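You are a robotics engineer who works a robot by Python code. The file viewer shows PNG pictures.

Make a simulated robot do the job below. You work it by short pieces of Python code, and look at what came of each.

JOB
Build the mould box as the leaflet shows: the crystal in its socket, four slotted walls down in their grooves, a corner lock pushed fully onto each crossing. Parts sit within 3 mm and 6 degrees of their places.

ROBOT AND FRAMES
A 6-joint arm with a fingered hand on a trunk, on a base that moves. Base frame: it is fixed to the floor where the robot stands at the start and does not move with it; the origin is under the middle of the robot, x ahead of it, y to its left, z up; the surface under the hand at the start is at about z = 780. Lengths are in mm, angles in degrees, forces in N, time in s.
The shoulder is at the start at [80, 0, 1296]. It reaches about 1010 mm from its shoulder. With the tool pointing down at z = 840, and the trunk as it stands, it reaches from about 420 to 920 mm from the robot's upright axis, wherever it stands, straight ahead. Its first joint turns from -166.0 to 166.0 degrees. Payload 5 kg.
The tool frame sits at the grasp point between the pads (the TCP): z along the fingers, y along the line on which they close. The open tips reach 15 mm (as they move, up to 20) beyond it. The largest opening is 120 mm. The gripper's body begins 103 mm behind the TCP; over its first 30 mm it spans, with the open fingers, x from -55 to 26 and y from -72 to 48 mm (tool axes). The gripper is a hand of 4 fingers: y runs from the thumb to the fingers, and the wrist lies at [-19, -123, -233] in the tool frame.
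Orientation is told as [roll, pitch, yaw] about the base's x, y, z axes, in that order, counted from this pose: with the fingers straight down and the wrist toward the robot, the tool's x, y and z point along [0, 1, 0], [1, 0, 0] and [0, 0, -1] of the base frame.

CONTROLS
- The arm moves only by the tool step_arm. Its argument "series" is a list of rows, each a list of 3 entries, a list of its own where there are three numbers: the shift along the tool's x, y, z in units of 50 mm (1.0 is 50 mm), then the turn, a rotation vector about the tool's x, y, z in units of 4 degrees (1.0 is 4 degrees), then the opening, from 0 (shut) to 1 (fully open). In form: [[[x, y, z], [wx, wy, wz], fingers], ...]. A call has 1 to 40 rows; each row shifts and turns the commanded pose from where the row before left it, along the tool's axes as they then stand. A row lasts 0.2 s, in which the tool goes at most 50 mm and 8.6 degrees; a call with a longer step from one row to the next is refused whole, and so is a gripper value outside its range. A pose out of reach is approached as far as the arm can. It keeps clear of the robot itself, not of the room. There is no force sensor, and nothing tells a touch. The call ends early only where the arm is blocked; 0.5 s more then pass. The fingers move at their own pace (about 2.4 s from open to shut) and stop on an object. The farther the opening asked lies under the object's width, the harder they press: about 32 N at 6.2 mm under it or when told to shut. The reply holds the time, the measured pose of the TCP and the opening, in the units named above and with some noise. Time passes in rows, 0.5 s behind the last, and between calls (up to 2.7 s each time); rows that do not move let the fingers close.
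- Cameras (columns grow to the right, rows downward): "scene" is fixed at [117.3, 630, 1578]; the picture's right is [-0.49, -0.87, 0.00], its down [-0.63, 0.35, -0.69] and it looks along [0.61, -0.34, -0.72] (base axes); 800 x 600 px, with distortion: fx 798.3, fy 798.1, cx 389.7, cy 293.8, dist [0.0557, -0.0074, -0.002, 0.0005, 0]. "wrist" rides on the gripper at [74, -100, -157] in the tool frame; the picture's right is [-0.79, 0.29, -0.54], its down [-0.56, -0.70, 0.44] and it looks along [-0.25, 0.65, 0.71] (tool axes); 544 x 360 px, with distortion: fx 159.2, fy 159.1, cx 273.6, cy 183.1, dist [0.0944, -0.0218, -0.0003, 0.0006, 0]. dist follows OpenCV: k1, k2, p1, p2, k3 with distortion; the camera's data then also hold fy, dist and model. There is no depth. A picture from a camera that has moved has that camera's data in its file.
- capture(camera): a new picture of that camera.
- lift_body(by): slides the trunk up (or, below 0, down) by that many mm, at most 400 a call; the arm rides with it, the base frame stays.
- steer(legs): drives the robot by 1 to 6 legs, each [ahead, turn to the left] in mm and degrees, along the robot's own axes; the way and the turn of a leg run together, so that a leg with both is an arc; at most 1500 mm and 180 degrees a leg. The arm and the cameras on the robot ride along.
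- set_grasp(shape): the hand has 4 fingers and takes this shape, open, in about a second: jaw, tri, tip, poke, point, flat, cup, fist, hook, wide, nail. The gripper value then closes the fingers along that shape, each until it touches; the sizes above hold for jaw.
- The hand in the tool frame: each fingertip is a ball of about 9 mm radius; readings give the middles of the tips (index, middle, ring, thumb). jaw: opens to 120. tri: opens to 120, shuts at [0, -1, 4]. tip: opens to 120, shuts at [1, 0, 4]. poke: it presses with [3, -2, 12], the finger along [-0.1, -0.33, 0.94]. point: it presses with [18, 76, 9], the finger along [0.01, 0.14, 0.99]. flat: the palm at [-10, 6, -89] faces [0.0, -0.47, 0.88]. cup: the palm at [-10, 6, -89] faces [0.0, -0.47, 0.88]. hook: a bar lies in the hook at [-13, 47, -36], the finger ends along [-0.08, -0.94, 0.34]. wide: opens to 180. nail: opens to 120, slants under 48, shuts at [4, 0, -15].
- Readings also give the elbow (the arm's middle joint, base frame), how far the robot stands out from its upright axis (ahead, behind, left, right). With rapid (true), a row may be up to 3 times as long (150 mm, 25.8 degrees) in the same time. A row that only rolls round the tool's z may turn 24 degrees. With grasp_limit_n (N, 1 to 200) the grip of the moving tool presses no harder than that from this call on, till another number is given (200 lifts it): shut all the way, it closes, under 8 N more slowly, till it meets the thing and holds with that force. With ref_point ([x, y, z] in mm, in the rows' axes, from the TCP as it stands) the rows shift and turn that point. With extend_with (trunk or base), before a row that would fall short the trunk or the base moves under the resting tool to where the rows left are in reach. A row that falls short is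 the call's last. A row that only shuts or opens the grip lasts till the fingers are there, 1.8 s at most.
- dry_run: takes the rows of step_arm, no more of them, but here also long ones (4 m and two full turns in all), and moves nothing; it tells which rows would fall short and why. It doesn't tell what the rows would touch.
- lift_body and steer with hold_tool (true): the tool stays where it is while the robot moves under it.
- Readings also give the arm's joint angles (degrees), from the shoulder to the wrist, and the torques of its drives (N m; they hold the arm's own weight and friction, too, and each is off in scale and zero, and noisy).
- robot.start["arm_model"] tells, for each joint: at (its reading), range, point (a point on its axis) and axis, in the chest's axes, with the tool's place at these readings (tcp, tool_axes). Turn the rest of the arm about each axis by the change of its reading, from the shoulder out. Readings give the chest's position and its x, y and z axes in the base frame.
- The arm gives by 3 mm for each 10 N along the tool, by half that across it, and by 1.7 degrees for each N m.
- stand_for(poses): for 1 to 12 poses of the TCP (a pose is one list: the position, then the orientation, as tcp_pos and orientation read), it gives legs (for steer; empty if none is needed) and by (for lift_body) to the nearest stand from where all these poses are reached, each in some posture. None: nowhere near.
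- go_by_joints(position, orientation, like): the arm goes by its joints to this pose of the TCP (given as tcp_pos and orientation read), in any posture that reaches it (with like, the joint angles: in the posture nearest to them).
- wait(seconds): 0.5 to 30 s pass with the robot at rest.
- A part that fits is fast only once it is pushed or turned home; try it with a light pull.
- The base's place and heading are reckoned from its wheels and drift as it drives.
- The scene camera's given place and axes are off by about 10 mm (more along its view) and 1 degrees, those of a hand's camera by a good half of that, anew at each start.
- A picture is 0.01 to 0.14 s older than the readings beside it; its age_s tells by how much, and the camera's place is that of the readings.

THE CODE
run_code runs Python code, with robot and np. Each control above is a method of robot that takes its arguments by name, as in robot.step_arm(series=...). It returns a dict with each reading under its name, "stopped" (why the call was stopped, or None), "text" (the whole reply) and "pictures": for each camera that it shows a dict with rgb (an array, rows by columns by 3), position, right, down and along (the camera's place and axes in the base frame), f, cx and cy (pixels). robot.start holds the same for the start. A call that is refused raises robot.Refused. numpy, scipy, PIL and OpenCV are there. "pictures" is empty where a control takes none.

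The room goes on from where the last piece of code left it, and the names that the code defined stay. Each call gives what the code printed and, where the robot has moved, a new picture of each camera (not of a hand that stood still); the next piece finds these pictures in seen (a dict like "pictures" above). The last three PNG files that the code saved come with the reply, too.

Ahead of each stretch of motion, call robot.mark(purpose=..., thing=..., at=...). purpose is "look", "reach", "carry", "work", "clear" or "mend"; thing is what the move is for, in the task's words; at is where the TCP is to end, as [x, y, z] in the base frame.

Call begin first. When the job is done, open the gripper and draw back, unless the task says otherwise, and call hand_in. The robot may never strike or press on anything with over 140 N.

Request:
begin()

```text
The code runs in /workdir/runs/start0.
t: 0.0
tcp_pos: [711.0, 73.1, 1008.3]
orientation: [0.0, -0.1, 0.0]
gripper_width: 119.5
shape: jaw
fingertips: [[8.4, 67.9, 3.7], [-14.1, 69.4, 5.4], [-35.6, 69.3, 0.0], [-0.2, -69.8, 1.9]]
joint angles: [-6.0, 36.8, 0.0, 106.1, -3.8, -106.1, 3.8]
joint torques: [0.21, 24.58, 2.03, 5.35, -0.07, 1.35, 0.0]
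elbow: [355.3, 28.4, 991.4]
trunk travel left (down, up): [-575.0, 265.0]
robot x, y, heading: [-1.9, -0.2, 0.2]
stands out: [803.0, 296.0, 338.0, 338.0]
chest position: [0.1, 0.5, 1295.8]
chest axes: [[1.0, 0.0, -0.0001], [0.0, 1.0, 0.0], [0.0001, 0.0, 1.0]]
at 0 s; pictures: scene, wrist
```

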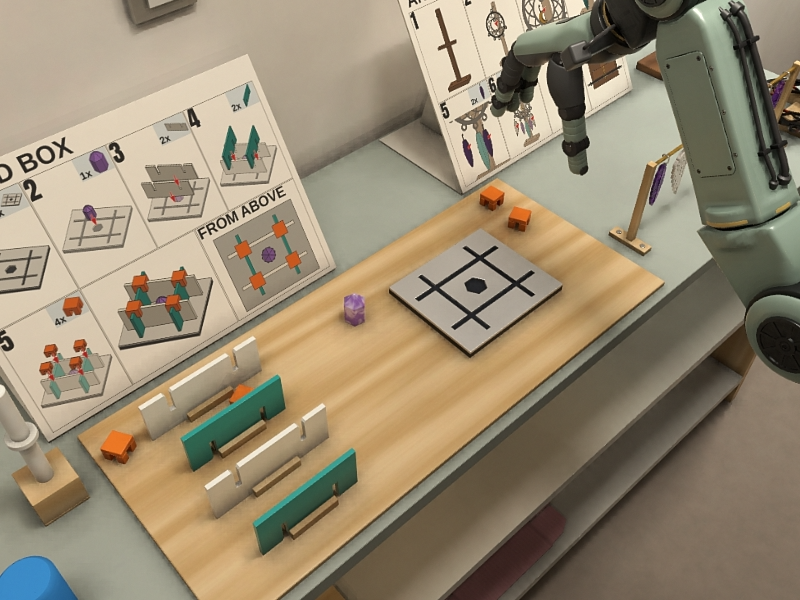

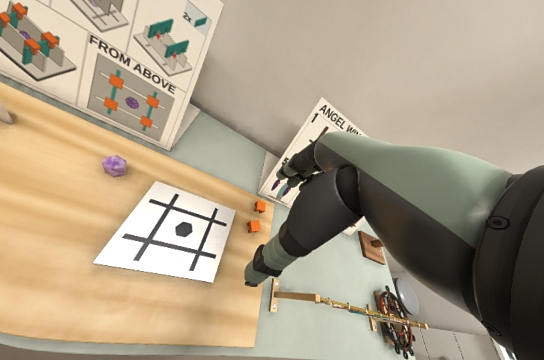

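```python
import numpy as np, cv2, json
from PIL import Image
print(robot.start.keys())
for k,v in robot.start.items():
    if k!='pictures': print(k, v)
P=robot.start['pictures']
for c in P:
    print(c,{k:v for k,v in P[c].items() if k!='rgb'})
def crop(rgb,box,s,name):
    im=Image.fromarray(rgb).crop(box); im=im.resize((im.width*s,im.height*s),Image.BICUBIC); im.save(name)
crop(P['scene']['rgb'],(0,40,350,450),3,'a.png')
crop(P['scene']['rgb'],(80,310,380,570),4,'b.png')
crop(P['scene']['rgb'],(320,160,600,370),4,'c.png')
```

```text
dict_keys(['stopped', 'text', 't', 'tcp_pos', 'orientation', 'gripper_width', 'shape', 'fingertips', 'joint angles', 'joint torques', 'elbow', 'trunk travel left (down, up)', 'robot x, y, heading', 'stands out', 'chest position', 'chest axes', 'pictures', 'arm_model'])
stopped None
text t: 0.0
tcp_pos: [711.0, 73.1, 1008.3]
orientation: [0.0, -0.1, 0.0]
gripper_width: 119.5
shape: jaw
fingertips: [[8.4, 67.9, 3.7], [-14.1, 69.4, 5.4], [-35.6, 69.3, 0.0], [-0.2, -69.8, 1.9]]
joint angles: [-6.0, 36.8, 0.0, 106.1, -3.8, -106.1, 3.8]
joint torques: [0.21, 24.58, 2.03, 5.35, -0.07, 1.35, 0.0]
elbow: [355.3, 28.4, 991.4]
trunk travel left (down, up): [-575.0, 265.0]
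robot x, y, heading: [-1.9, -0.2, 0.2]
stands out: [803.0, 296.0, 338.0, 338.0]
chest position: [0.1, 0.5, 1295.8]
chest axes: [[1.0, 0.0, -0.0001], [0.0, 1.0, 0.0], [0.0001, 0.0, 1.0]]
t 0.0
tcp_pos [711.0, 73.1, 1008.3]
orientation [0.0, -0.1, 0.0]
gripper_width 119.5
shape jaw
fingertips [[8.4, 67.9, 3.7], [-14.1, 69.4, 5.4], [-35.6, 69.3, 0.0], [-0.2, -69.8, 1.9]]
joint angles [-6.0, 36.8, 0.0, 106.1, -3.8, -106.1, 3.8]
joint torques [0.21, 24.58, 2.03, 5.35, -0.07, 1.35, 0.0]
elbow [355.3, 28.4, 991.4]
trunk travel left (down, up) [-575.0, 265.0]
robot x, y, heading [-1.9, -0.2, 0.2]
stands out [803.0, 296.0, 338.0, 338.0]
chest position [0.1, 0.5, 1295.8]
chest axes [[1.0, 0.0, -0.0001], [0.0, 1.0, 0.0], [0.0001, 0.0, 1.0]]
arm_model {'at': [-6.04, 36.81, 0.0, 106.12, -3.77, -106.05, 3.78], 'range': [[-164.0, 164.0], [-66.0, 124.0], [0.0, 0.0], [2.0, 147.0], [-164.0, 164.0], [-115.0, 115.0], [-172.0, 172.0]], 'point': [[79.9, 0.0, 105.1], [79.9, 0.0, 0.1], [152.7, 7.7, -97.7], [353.3, 28.9, -302.6], [449.2, 39.0, -239.2], [587.7, 53.7, -54.8], [629.9, 53.7, -110.7]], 'axis': [[0.0001, 0.0, -1.0], [0.1052, -0.9945, 0.0], [0.0, 0.0, 0.0], [0.1052, -0.9945, 0.0], [0.5994, 0.0634, 0.798], [0.0528, -0.9978, 0.0397], [0.6018, 0.0001, -0.7986]], 'slides': [False, False, False, False, False, False, False], 'tcp': [710.7, 73.2, -287.8], 'tool_axes': [[0.0, 1.0, 0.0001], [1.0, 0.0, 0.0], [0.0, 0.0001, -1.0]]}
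scene {'position': array([ 117.3,  630. , 1578. ]), 'right': array([-0.487 , -0.8734,  0.    ]), 'down': array([-0.6289,  0.3507, -0.6939]), 'along': array([ 0.6061, -0.3379, -0.7201]), 'f': 798.3, 'cx': 389.7, 'cy': 293.8, 'fy': 798.1, 'dist': array([ 0.0557, -0.0074, -0.002 ,  0.0005,  0.    ]), 'model': 'radial', 'age_s': 0.1}
wrist {'position': array([ 610.7,  147.2, 1164.1]), 'right': array([ 0.2886, -0.7895,  0.5417]), 'down': array([-0.7007, -0.5597, -0.4425]), 'along': array([ 0.6525, -0.2519, -0.7147]), 'f': 159.2, 'cx': 273.6, 'cy': 183.1, 'fy': 159.1, 'dist': array([ 0.0944, -0.0218, -0.0003,  0.0006,  0.    ]), 'model': 'radial', 'age_s': 0.031}
at 0 s; pictures: a.png, b.png, c.png
```

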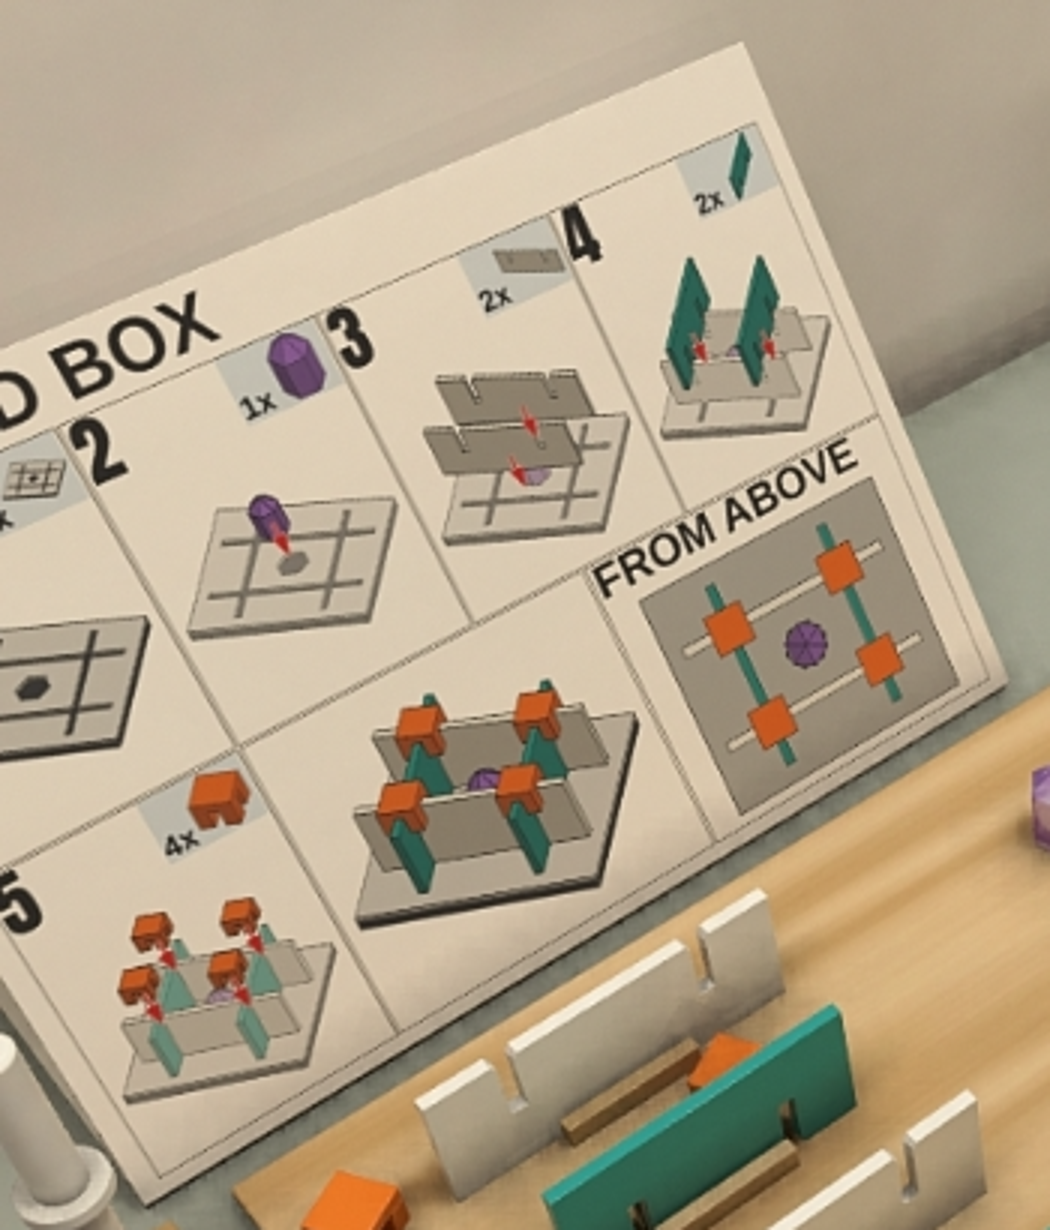

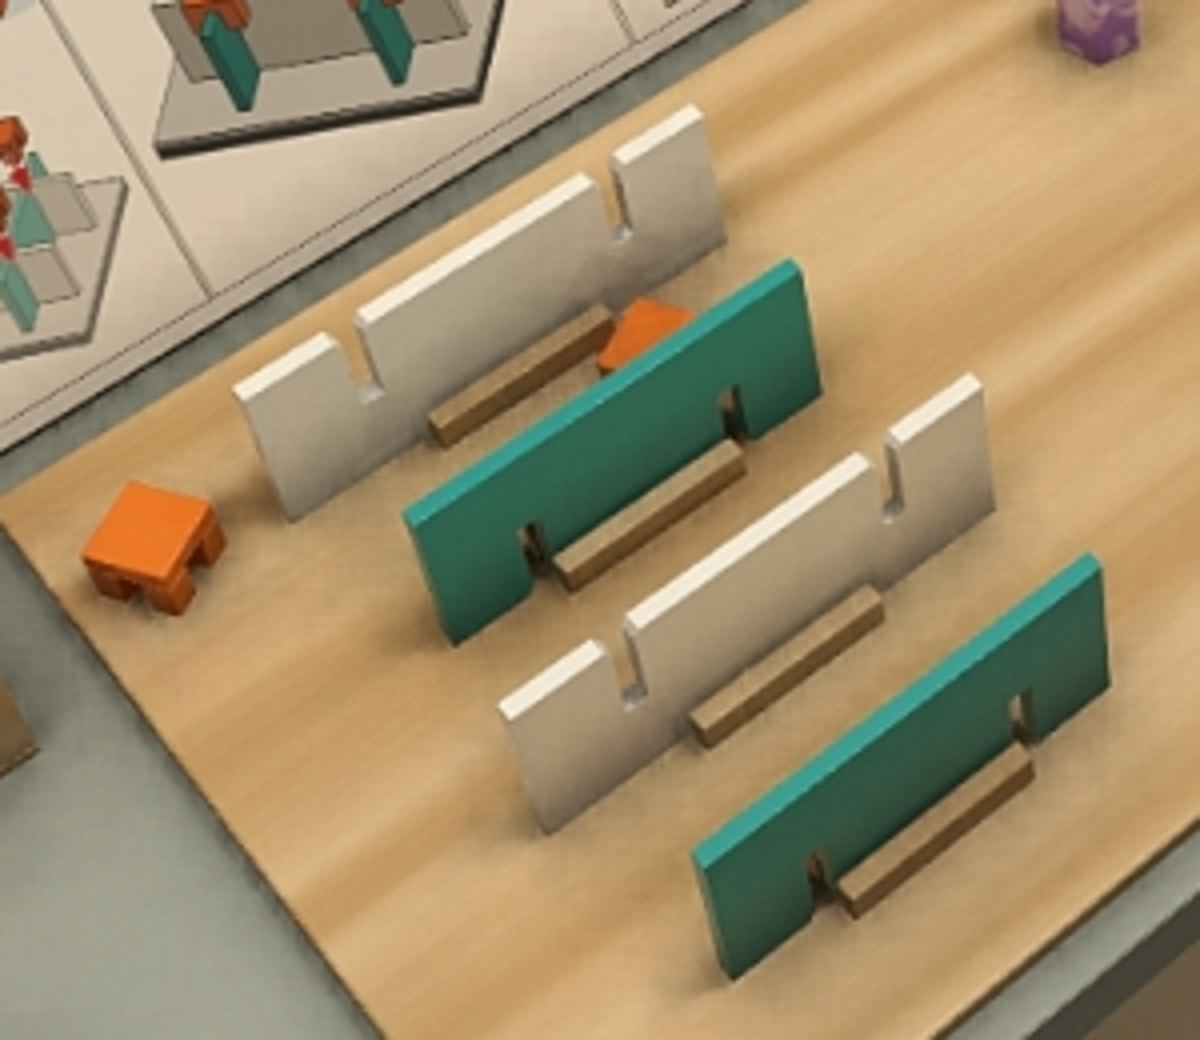

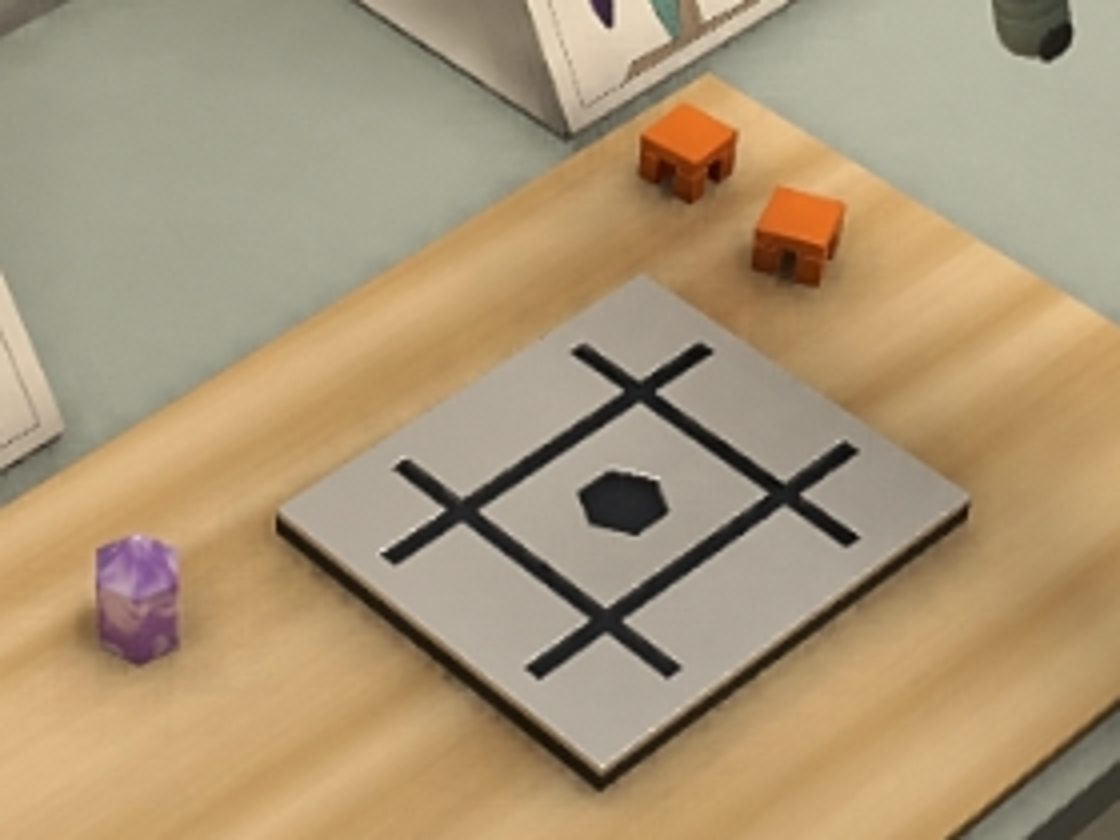

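```python
def avg(cam,n=8):
    ims=[];p=None
    for i in range(n):
        r=robot.capture(camera=cam); p=r['pictures'][cam]; ims.append(p['rgb'].astype(float))
    q=dict(p); q['rgbf']=np.mean(ims,0); q['rgb']=np.clip(q['rgbf']+.5,0,255).astype(np.uint8); q['r']={k:v for k,v in r.items() if k!='pictures'}
    q['sd']=np.std(ims,0).mean()
    return q
import time
t0=time.time()
S0=avg('scene',8); W0=avg('wrist',8)
print(time.time()-t0,S0['sd'],W0['sd'],S0['r'],W0['r'])
def crop(rgb,box,s,name,grid=None):
    im=Image.fromarray(rgb).crop(box); im=im.resize((im.width*s,im.height*s),Image.BICUBIC)
    im.save(name)
crop(W0['rgb'],(0,0,544,360),3,'a.png')
crop(W0['rgb'],(80,130,290,300),6,'b.png')
crop(W0['rgb'],(0,0,230,160),6,'c.png')
```

```text
14.05761981010437 0.6935217754265258 4.296690098587481 {'stopped': None, 'text': 'taken', 'taken': ''} {'stopped': None, 'text': 'taken', 'taken': ''}
at 0 s; pictures: a.png, b.png, c.png
```

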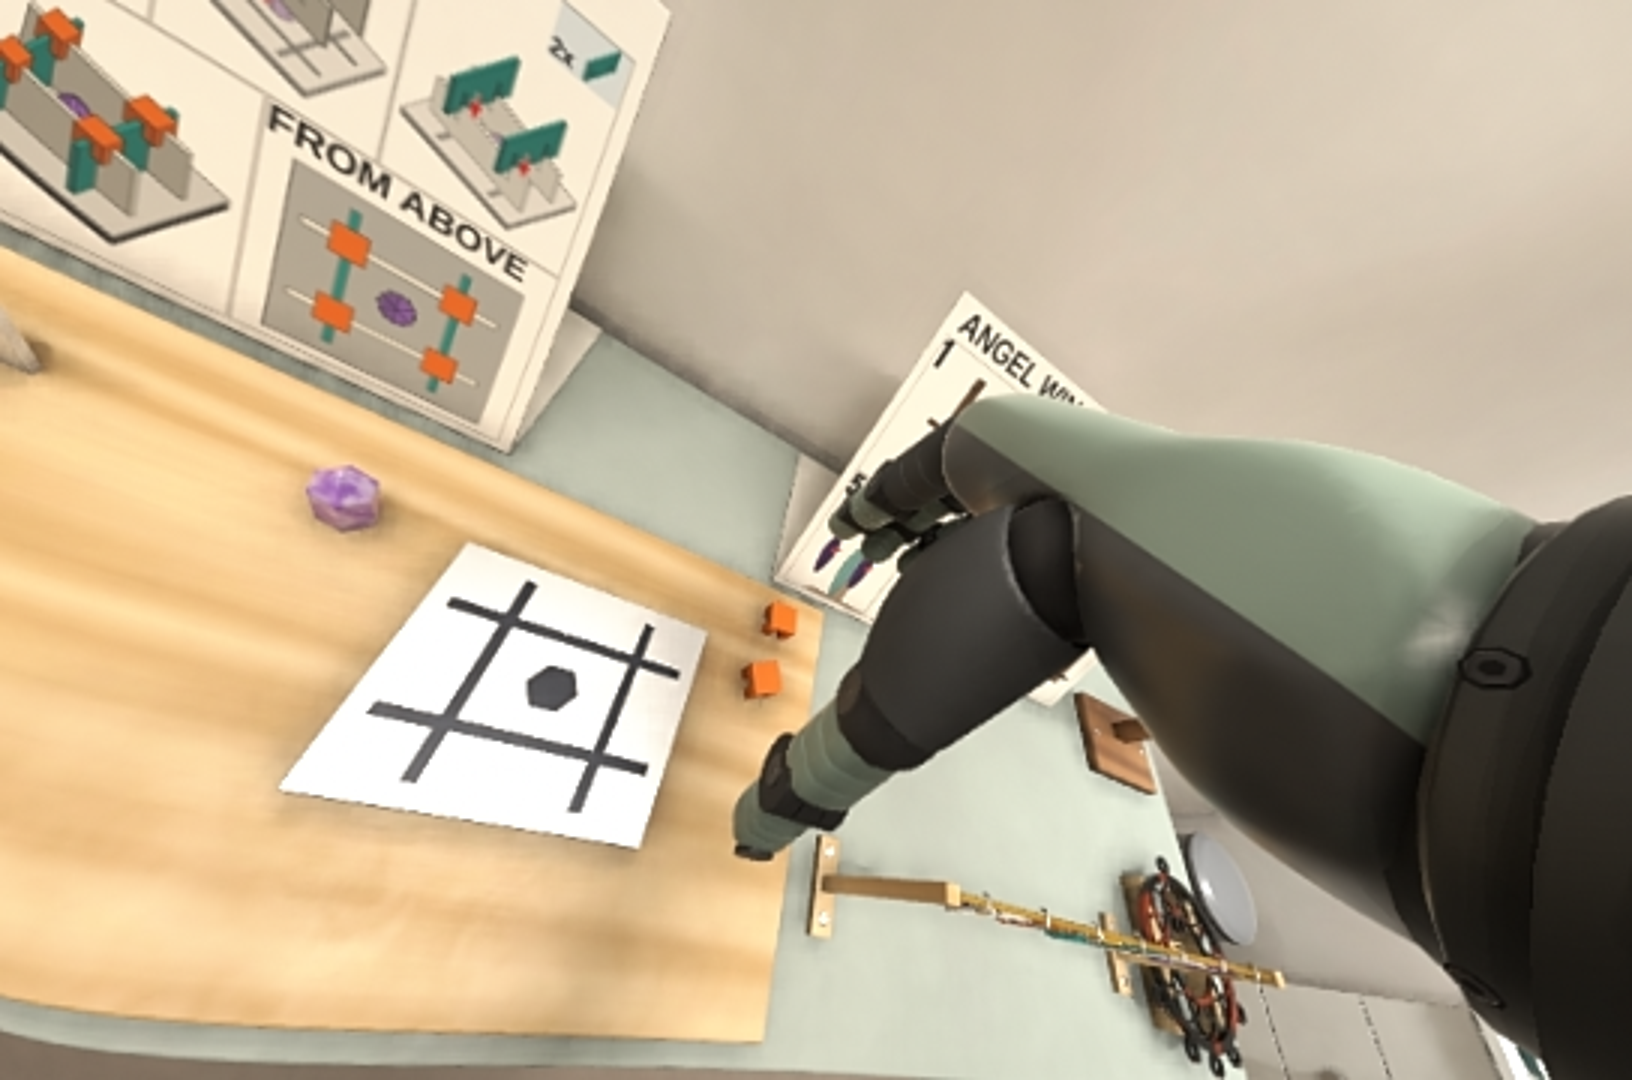

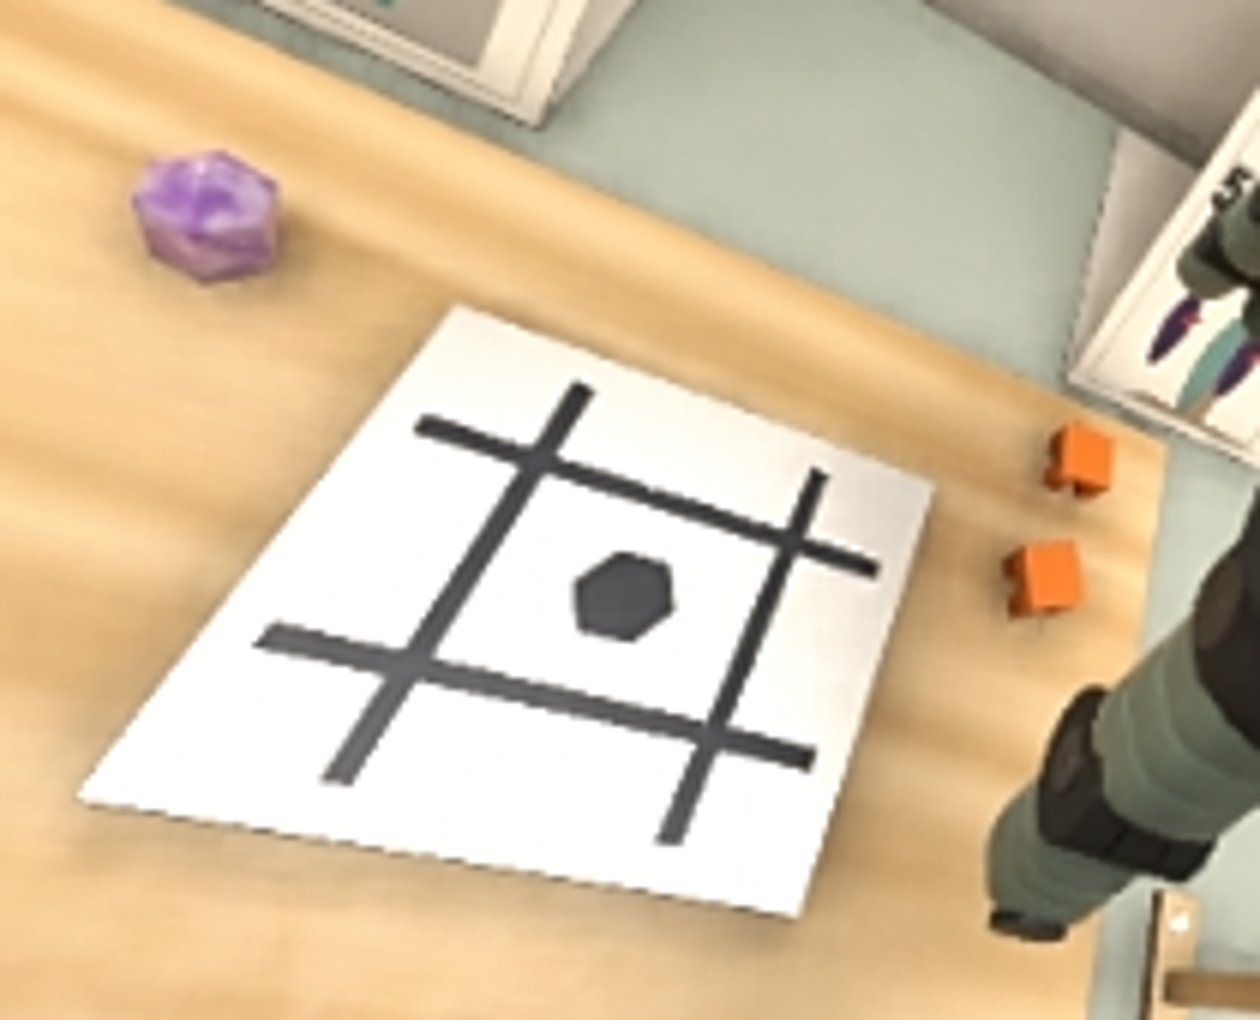

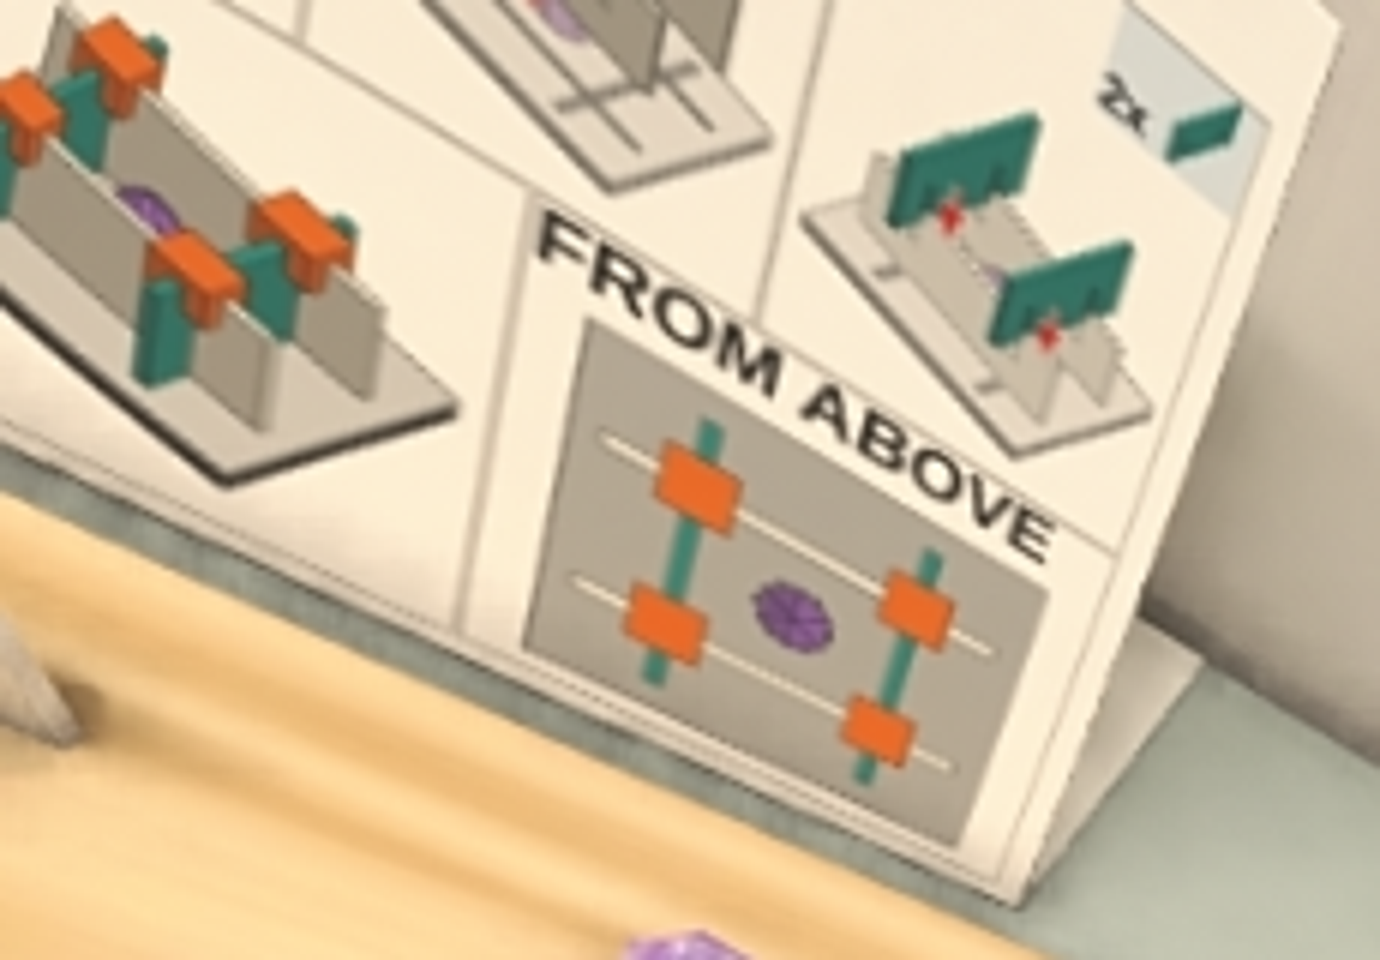

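```python
from scipy.spatial.transform import Rotation as Rot
from scipy.optimize import least_squares
def camK(c): return np.array([[c['f'],0,c['cx']],[0,c['fy'],c['cy']],[0,0,1.]])
def camR(c):
    M=np.array([c['right'],c['down'],c['along']],float).T
    U,_,Vt=np.linalg.svd(M); return U@Vt
def proj(c,X):
    X=np.atleast_2d(np.array(X,float)); Y=(X-c['position'])@camR(c)
    x=Y[:,0]/Y[:,2]; y=Y[:,1]/Y[:,2]; k1,k2,p1,p2,k3=c['dist']; r2=x*x+y*y
    d=1+k1*r2+k2*r2*r2+k3*r2**3
    xd=x*d+2*p1*x*y+p2*(r2+2*x*x); yd=y*d+p1*(r2+2*y*y)+2*p2*x*y
    return np.c_[c['f']*xd+c['cx'],c['fy']*yd+c['cy']]
def ray(c,uv):
    uv=np.atleast_2d(np.array(uv,float))
    xd=(uv[:,0]-c['cx'])/c['f']; yd=(uv[:,1]-c['cy'])/c['fy']; k1,k2,p1,p2,k3=c['dist']
    x=xd.copy(); y=yd.copy()
    for i in range(60):
        r2=x*x+y*y; d=1+k1*r2+k2*r2*r2+k3*r2**3
        x=(xd-2*p1*x*y-p2*(r2+2*x*x))/d; y=(yd-p1*(r2+2*y*y)-2*p2*x*y)/d
    D=np.c_[x,y,np.ones(len(x))]@camR(c).T
    return D/np.linalg.norm(D,axis=1,keepdims=True)
def onz(c,uv,z):
    D=ray(c,uv); t=(z-c['position'][2])/D[:,2]; return c['position']+D*t[:,None]
def tri(cs,uvs):
    A=np.zeros((3,3));b=np.zeros(3);Ms=[]
    for c,uv in zip(cs,uvs):
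        d=ray(c,uv)[0];M=np.eye(3)-np.outer(d,d);A+=M;b+=M@c['position'];Ms.append(M)
    X=np.linalg.solve(A,b)
    return X,[np.linalg.norm(M@(X-c['position'])) for M,c in zip(Ms,cs)]
def ortho(c,z,x0,x1,y0,y1,s=3,key='rgb'):
    # image: up = +x, left=+y
    xs=x1-(np.arange(int((x1-x0)*s))+.5)/s; ys=y1-(np.arange(int((y1-y0)*s))+.5)/s
    Xg,Yg=np.meshgrid(xs,ys,indexing='ij')
    uv=proj(c,np.c_[Xg.ravel(),Yg.ravel(),np.full(Xg.size,z)]).reshape(Xg.shape+(2,)).astype(np.float32)
    return cv2.remap(c[key],uv[...,0],uv[...,1],cv2.INTER_CUBIC)
def fromcrop(pts,box,s): return (np.array(pts,float)+.5)/s-.5+np.array(box[:2])
np.set_printoptions(precision=2,suppress=True,linewidth=160)
# plate crossing & corners
sp=fromcrop([[641,391],[785,494],[606,621],[461,511],[623,502],[643,274],[969,497],[602,770],[277,514]],(320,160),4)
wp=fromcrop([[793,543],[713,738],[413,667],[537,463],[624,596],[935,485],[799,916],[78,796],[458,305]],(80,130),6)
for a,b in zip(sp,wp): print(tri([S0,W0],[a,b]), onz(S0,a,790),onz(W0,b,790))
o=ortho(S0,790,450,950,-150,700,1.8); Image.fromarray(o).save('a.png')
o=ortho(W0,790,450,950,-150,400,1.8); Image.fromarray(o).save('b.png')
```

```text
(array([747.95, 126.41, 818.3 ]), [np.float64(9.543454466445596), np.float64(9.543454466445766)]) [[780.9  112.16 790.  ]] [[750.46 118.6  790.  ]]
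(array([682.64, 114.68, 822.9 ]), [np.float64(7.584946804843845), np.float64(7.58494680484369)]) [[713.24  97.47 790.  ]] [[683.59 105.75 790.  ]]
(array([670.82, 192.48, 811.63]), [np.float64(7.609697103376447), np.float64(7.60969710337648)]) [[693.37 184.27 790.  ]] [[668.23 189.95 790.  ]]
(array([736.04, 206.29, 808.27]), [np.float64(9.521638057590295), np.float64(9.521638057590275)]) [[760.91 199.72 790.  ]] [[733.65 203.41 790.  ]]
(array([709.21, 160.11, 815.8 ]), [np.float64(8.499527435708778), np.float64(8.499527435708911)]) [[737.32 148.54 790.  ]] [[709.12 155.33 790.  ]]
(array([794.5 ,  93.5 , 820.21]), [np.float64(11.09341934118548), np.float64(11.093419341185484)]) [[833.28  76.51 790.  ]] [[799.72  82.36 790.  ]]
(array([650.1 ,  67.31, 829.13]), [np.float64(5.587671527437808), np.float64(5.58767152743792)]) [[681.09  43.   790.  ]] [[650.89  52.97 790.  ]]
(array([621.89, 227.51, 809.42]), [np.float64(5.972223411933397), np.float64(5.972223411933543)]) [[639.81 220.84 790.  ]] [[617.8 227.6 790. ]]
(array([772.41, 258.36, 799.32]), [np.float64(8.792017642331983), np.float64(8.792017642332198)]) [[790.6  255.91 790.  ]] [[767.83 256.05 790.  ]]
at 0 s; pictures: a.png, b.png
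```

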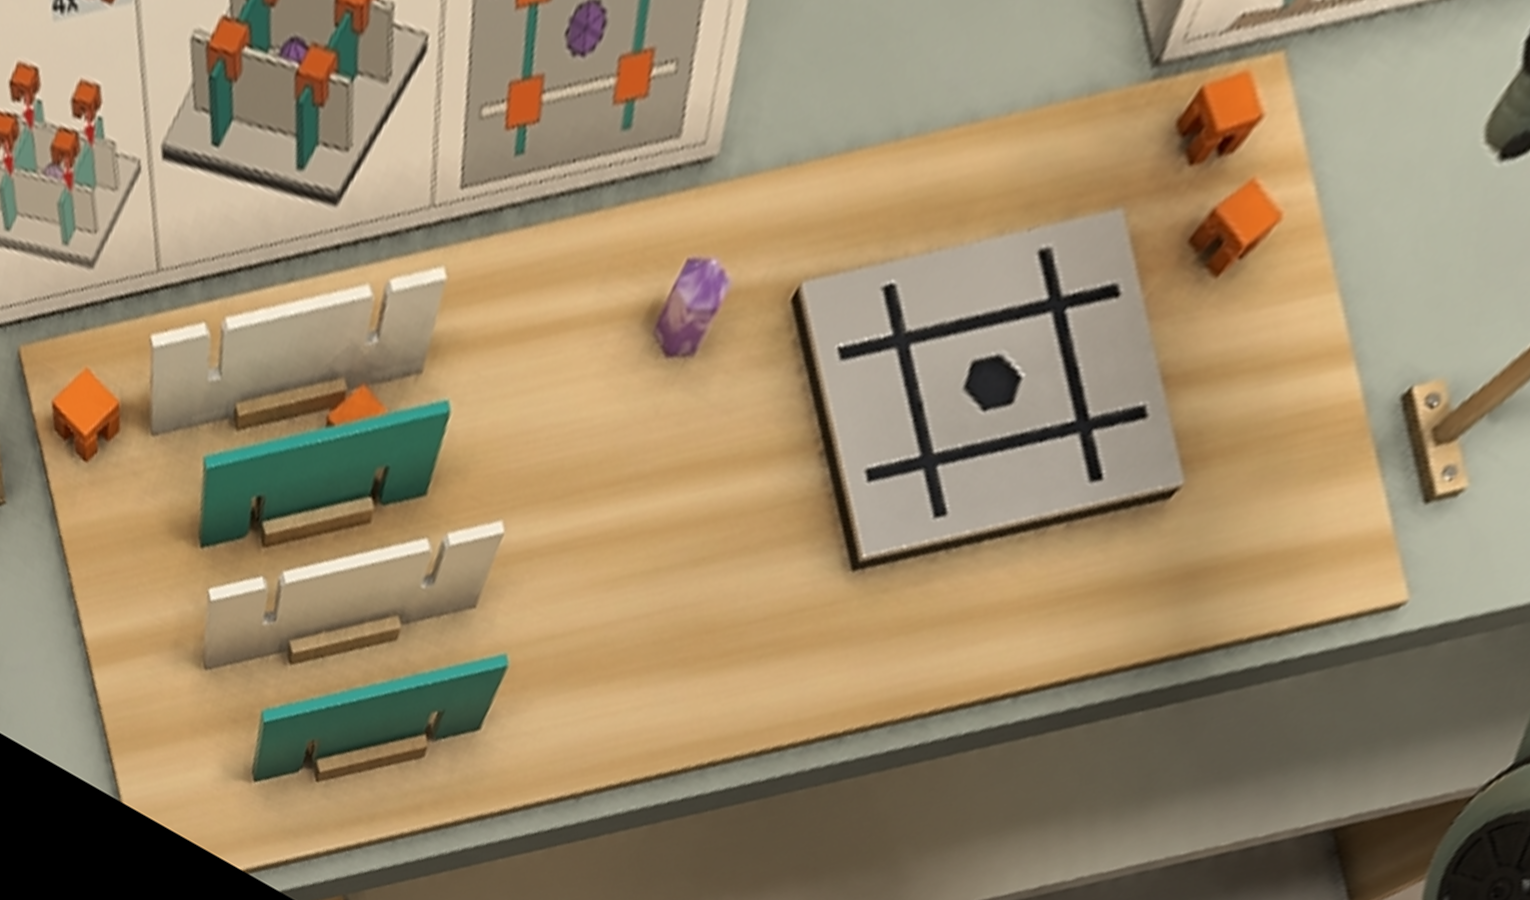

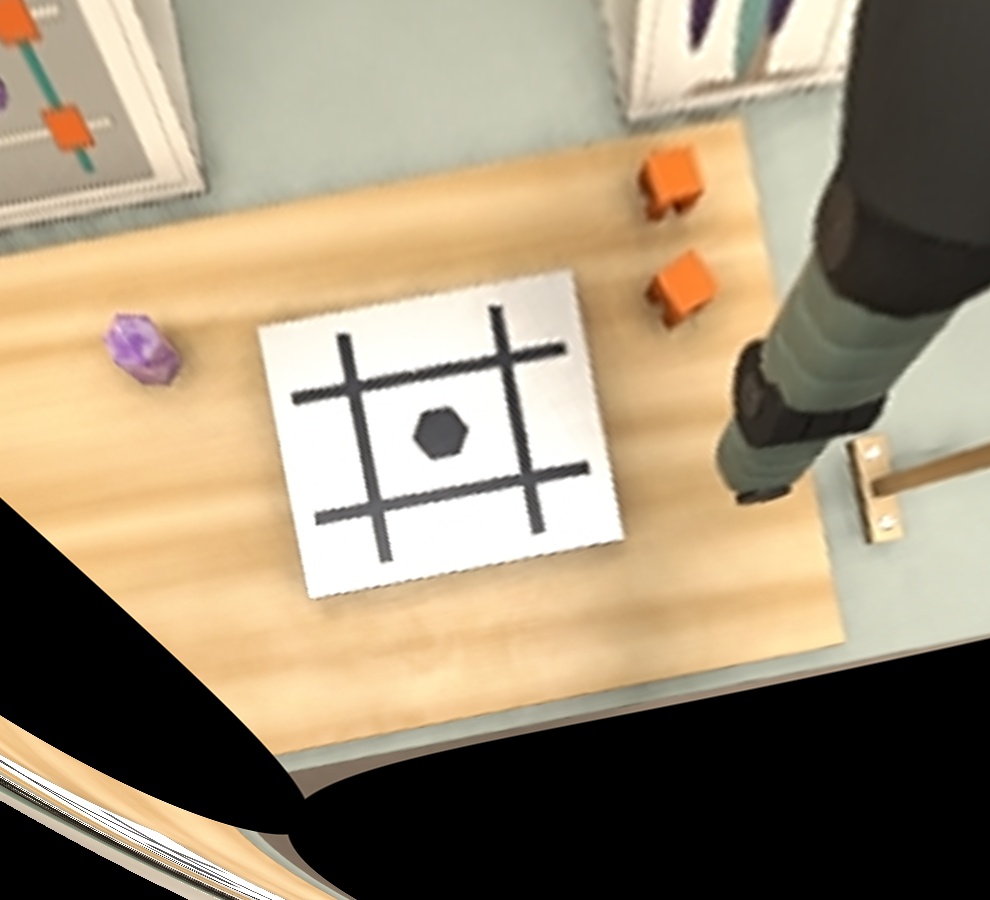

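```python
for i in range(4):
    r=robot.capture(camera='wrist'); p=r['pictures']['wrist']; print(p['position'],p['right'].tolist(),p['along'].tolist(),p['age_s'])
print(r.keys())
crop(S0['rgb'],(470,0,700,200),5,'a.png')
crop(S0['rgb'],(330,280,380,335),18,'b.png')
crop(S0['rgb'],(470,175,540,240),16,'c.png')
print([m for m in dir(robot) if not m.startswith('_')])
```

```text
[ 610.7  147.2 1164.1] [0.2886, -0.7895, 0.5417] [0.6525, -0.2519, -0.7147] 0.031
[ 610.7  147.2 1164.1] [0.2886, -0.7895, 0.5417] [0.6525, -0.2519, -0.7147] 0.031
[ 610.7  147.2 1164.1] [0.2886, -0.7895, 0.5417] [0.6525, -0.2519, -0.7147] 0.031
[ 610.7  147.2 1164.1] [0.2886, -0.7895, 0.5417] [0.6525, -0.2519, -0.7147] 0.031
dict_keys(['stopped', 'text', 'taken', 'pictures'])
['Refused', 'start']
at 0 s; pictures: a.png, b.png, c.png
```

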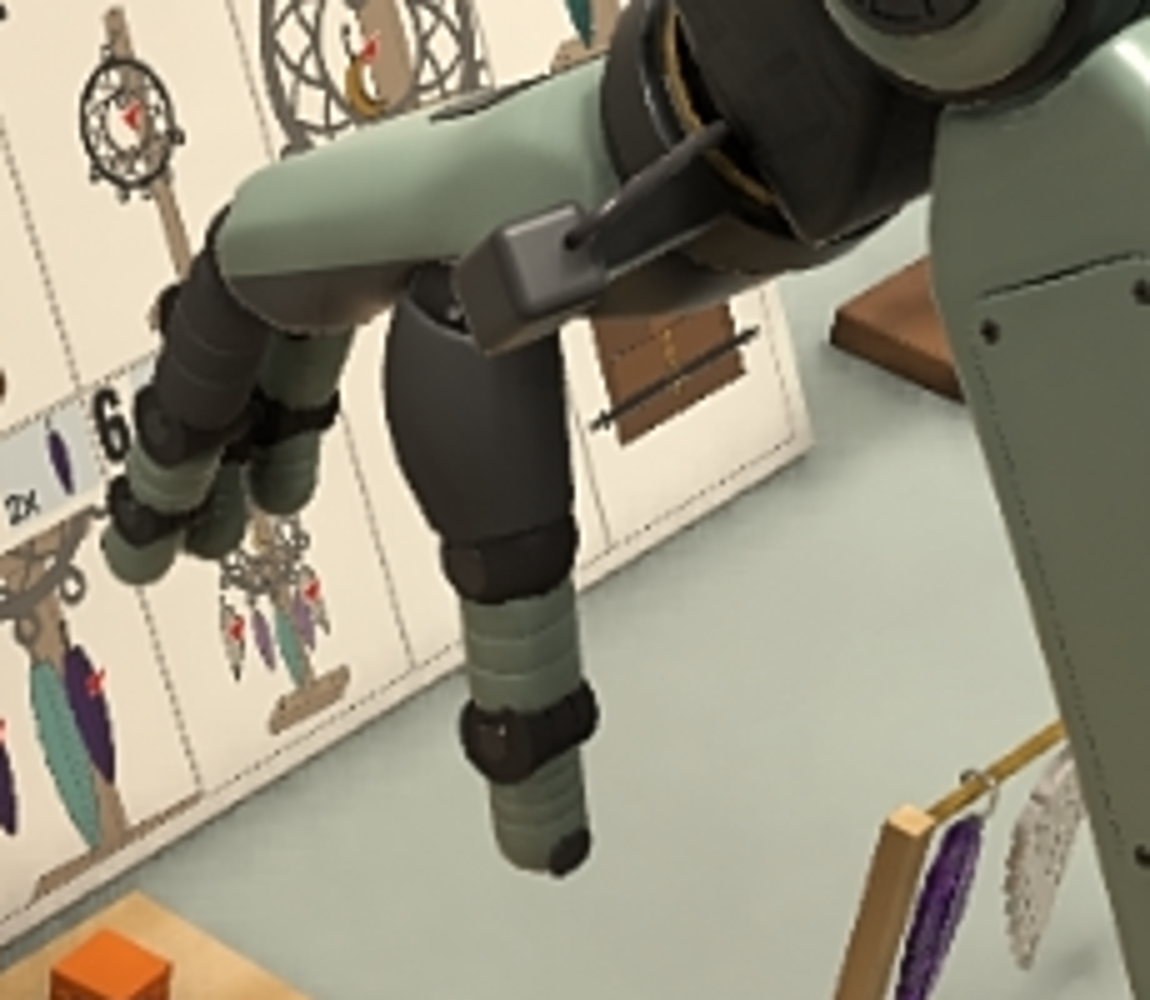

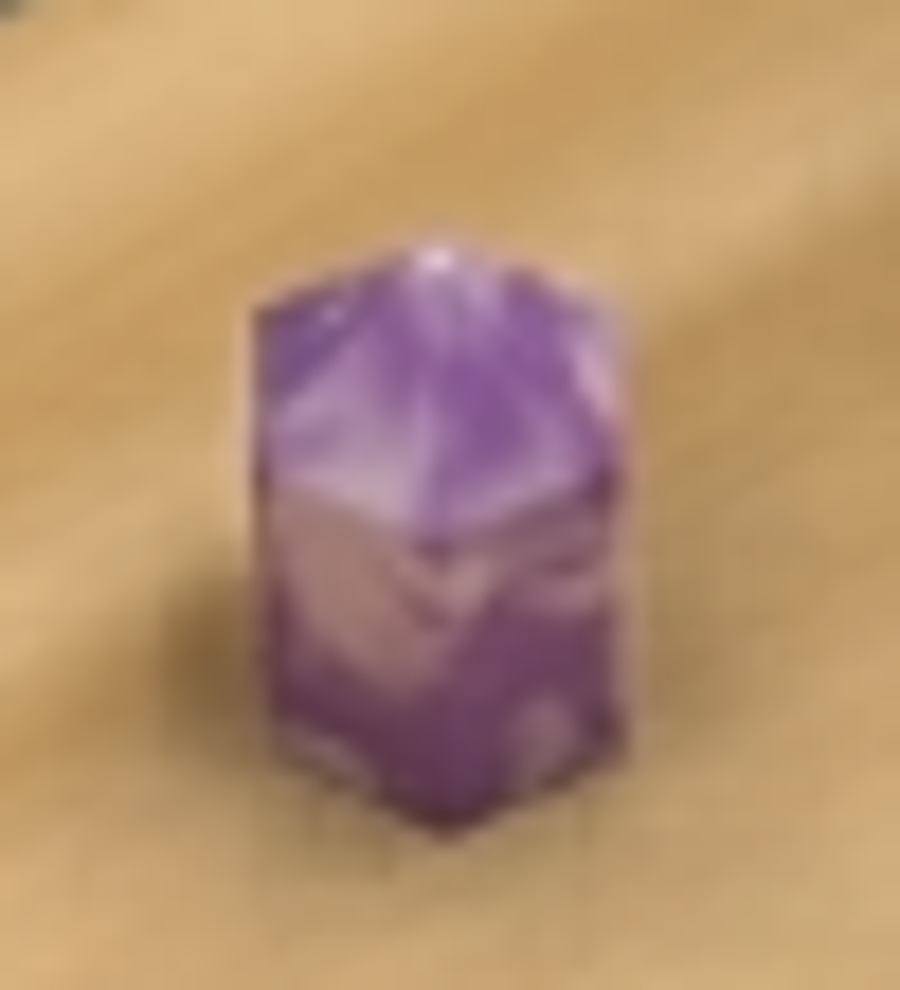

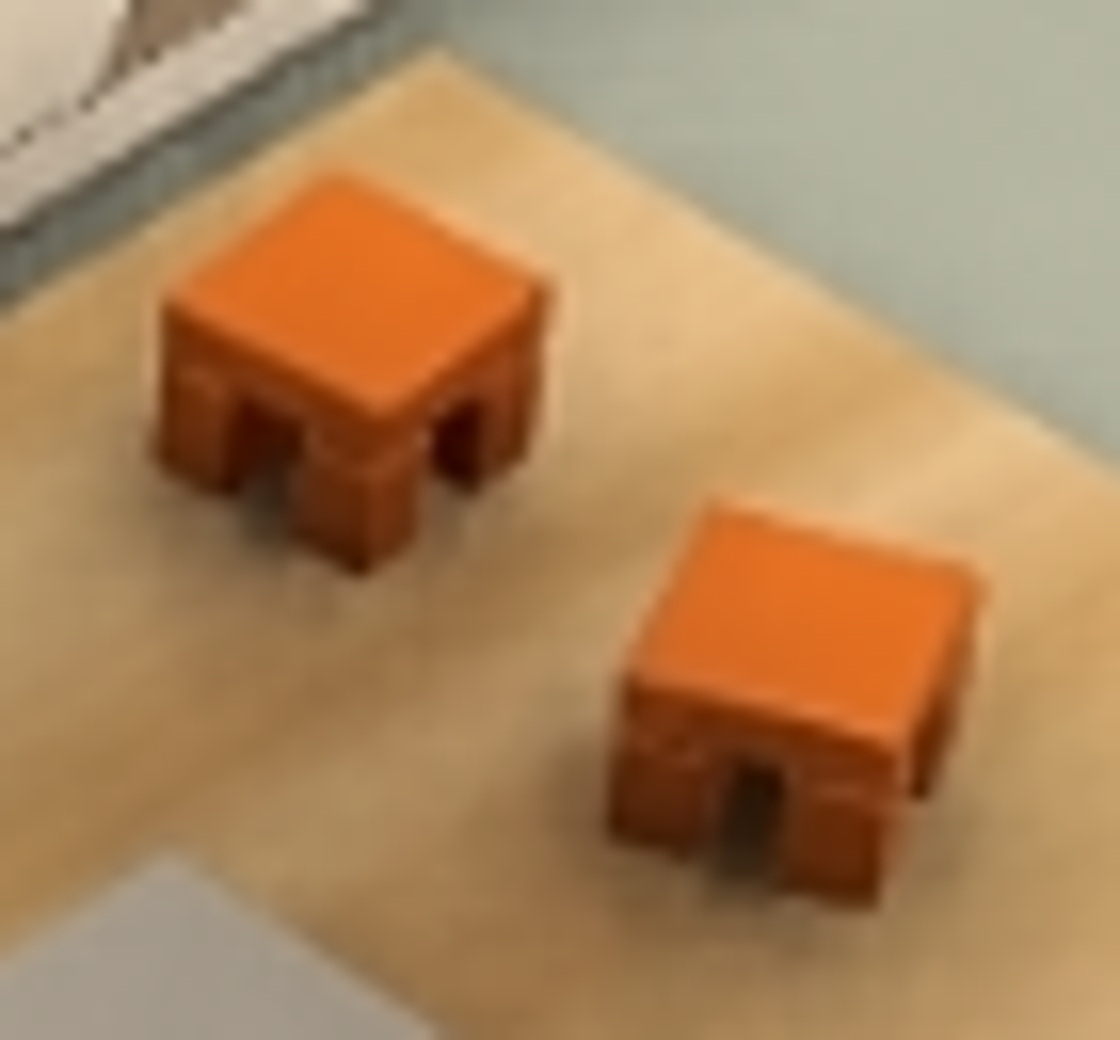

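```python
R0=np.array([[0,1,0],[1,0,0],[0,0,-1.]]).T
def Rtool(o): return Rot.from_euler('xyz',o,degrees=True).as_matrix()@R0
st=robot.start
Rt=Rtool(st['orientation']); tp=np.array(st['tcp_pos'])
print(Rt)
tips=tp+np.array(st['fingertips'])@Rt.T
print(tips)
print((proj(S0,tips)-[470,0]+.5)*5)
print((proj(W0,tips)+.5)*3)
print('mount',R0.T@(W0['position']-tp), R0.T@camR(W0))
from PIL import ImageDraw
def show(c,box,s,name,segs=(),pts=(),circ=(),rgb=None,gain=1.0):
    a=c['rgb'] if rgb is None else rgb
    if gain!=1.0: a=np.clip(255*(a/255.)**(1/gain),0,255).astype(np.uint8)
    im=Image.fromarray(a).crop(box); im=im.resize((im.width*s,im.height*s),Image.BICUBIC)
    d=ImageDraw.Draw(im); T=lambda uv:(np.array(uv)-box[:2]+.5)*s-.5
    for sg in segs:
        a_,b_=np.array(sg[0]),np.array(sg[1]); X=a_+np.linspace(0,1,8)[:,None]*(b_-a_)
        d.line([tuple(p) for p in T(proj(c,X))],fill=(0,255,255),width=1)
    for p in pts:
        p=T(p if len(p)==2 else proj(c,p)[0]); d.ellipse([p[0]-1.5,p[1]-1.5,p[0]+1.5,p[1]+1.5],fill=(255,0,0))
    for X,r in circ:
        X=np.array(X); v=X-c['position']; v/=np.linalg.norm(v); e1=np.cross(v,[0,0,1.]); e1/=np.linalg.norm(e1); e2=np.cross(v,e1)
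        th=np.linspace(0,2*np.pi,40); d.line([tuple(p) for p in T(proj(c,X+r*(np.cos(th)[:,None]*e1+np.sin(th)[:,None]*e2)))],fill=(255,255,0),width=1)
    if name: im.save(name)
    return im
show(S0,(470,60,620,200),7,'a.png',circ=[(t,9) for t in tips])
show(W0,(220,130,350,300),6,'b.png',circ=[(t,9) for t in tips],gain=1.5)
```

```text
[[ 0.  1.  0.]
 [ 1.  0.  0.]
 [ 0.  0. -1.]]
[[ 778.91   81.5  1004.72]
 [ 780.41   59.   1003.02]
 [ 780.3    37.5  1008.42]
 [ 641.2    72.9  1006.28]]
[[230.89 625.6 ]
 [300.38 602.84]
 [373.28 560.52]
 [613.56 910.49]]
[[850.3  529.79]
 [882.76 554.12]
 [920.76 572.78]
 [763.76 843.47]]
mount [  74.1 -100.3 -155.8] [[-0.79 -0.56 -0.25]
 [ 0.29 -0.7   0.65]
 [-0.54  0.44  0.71]]
at 0 s; pictures: a.png, b.png
```

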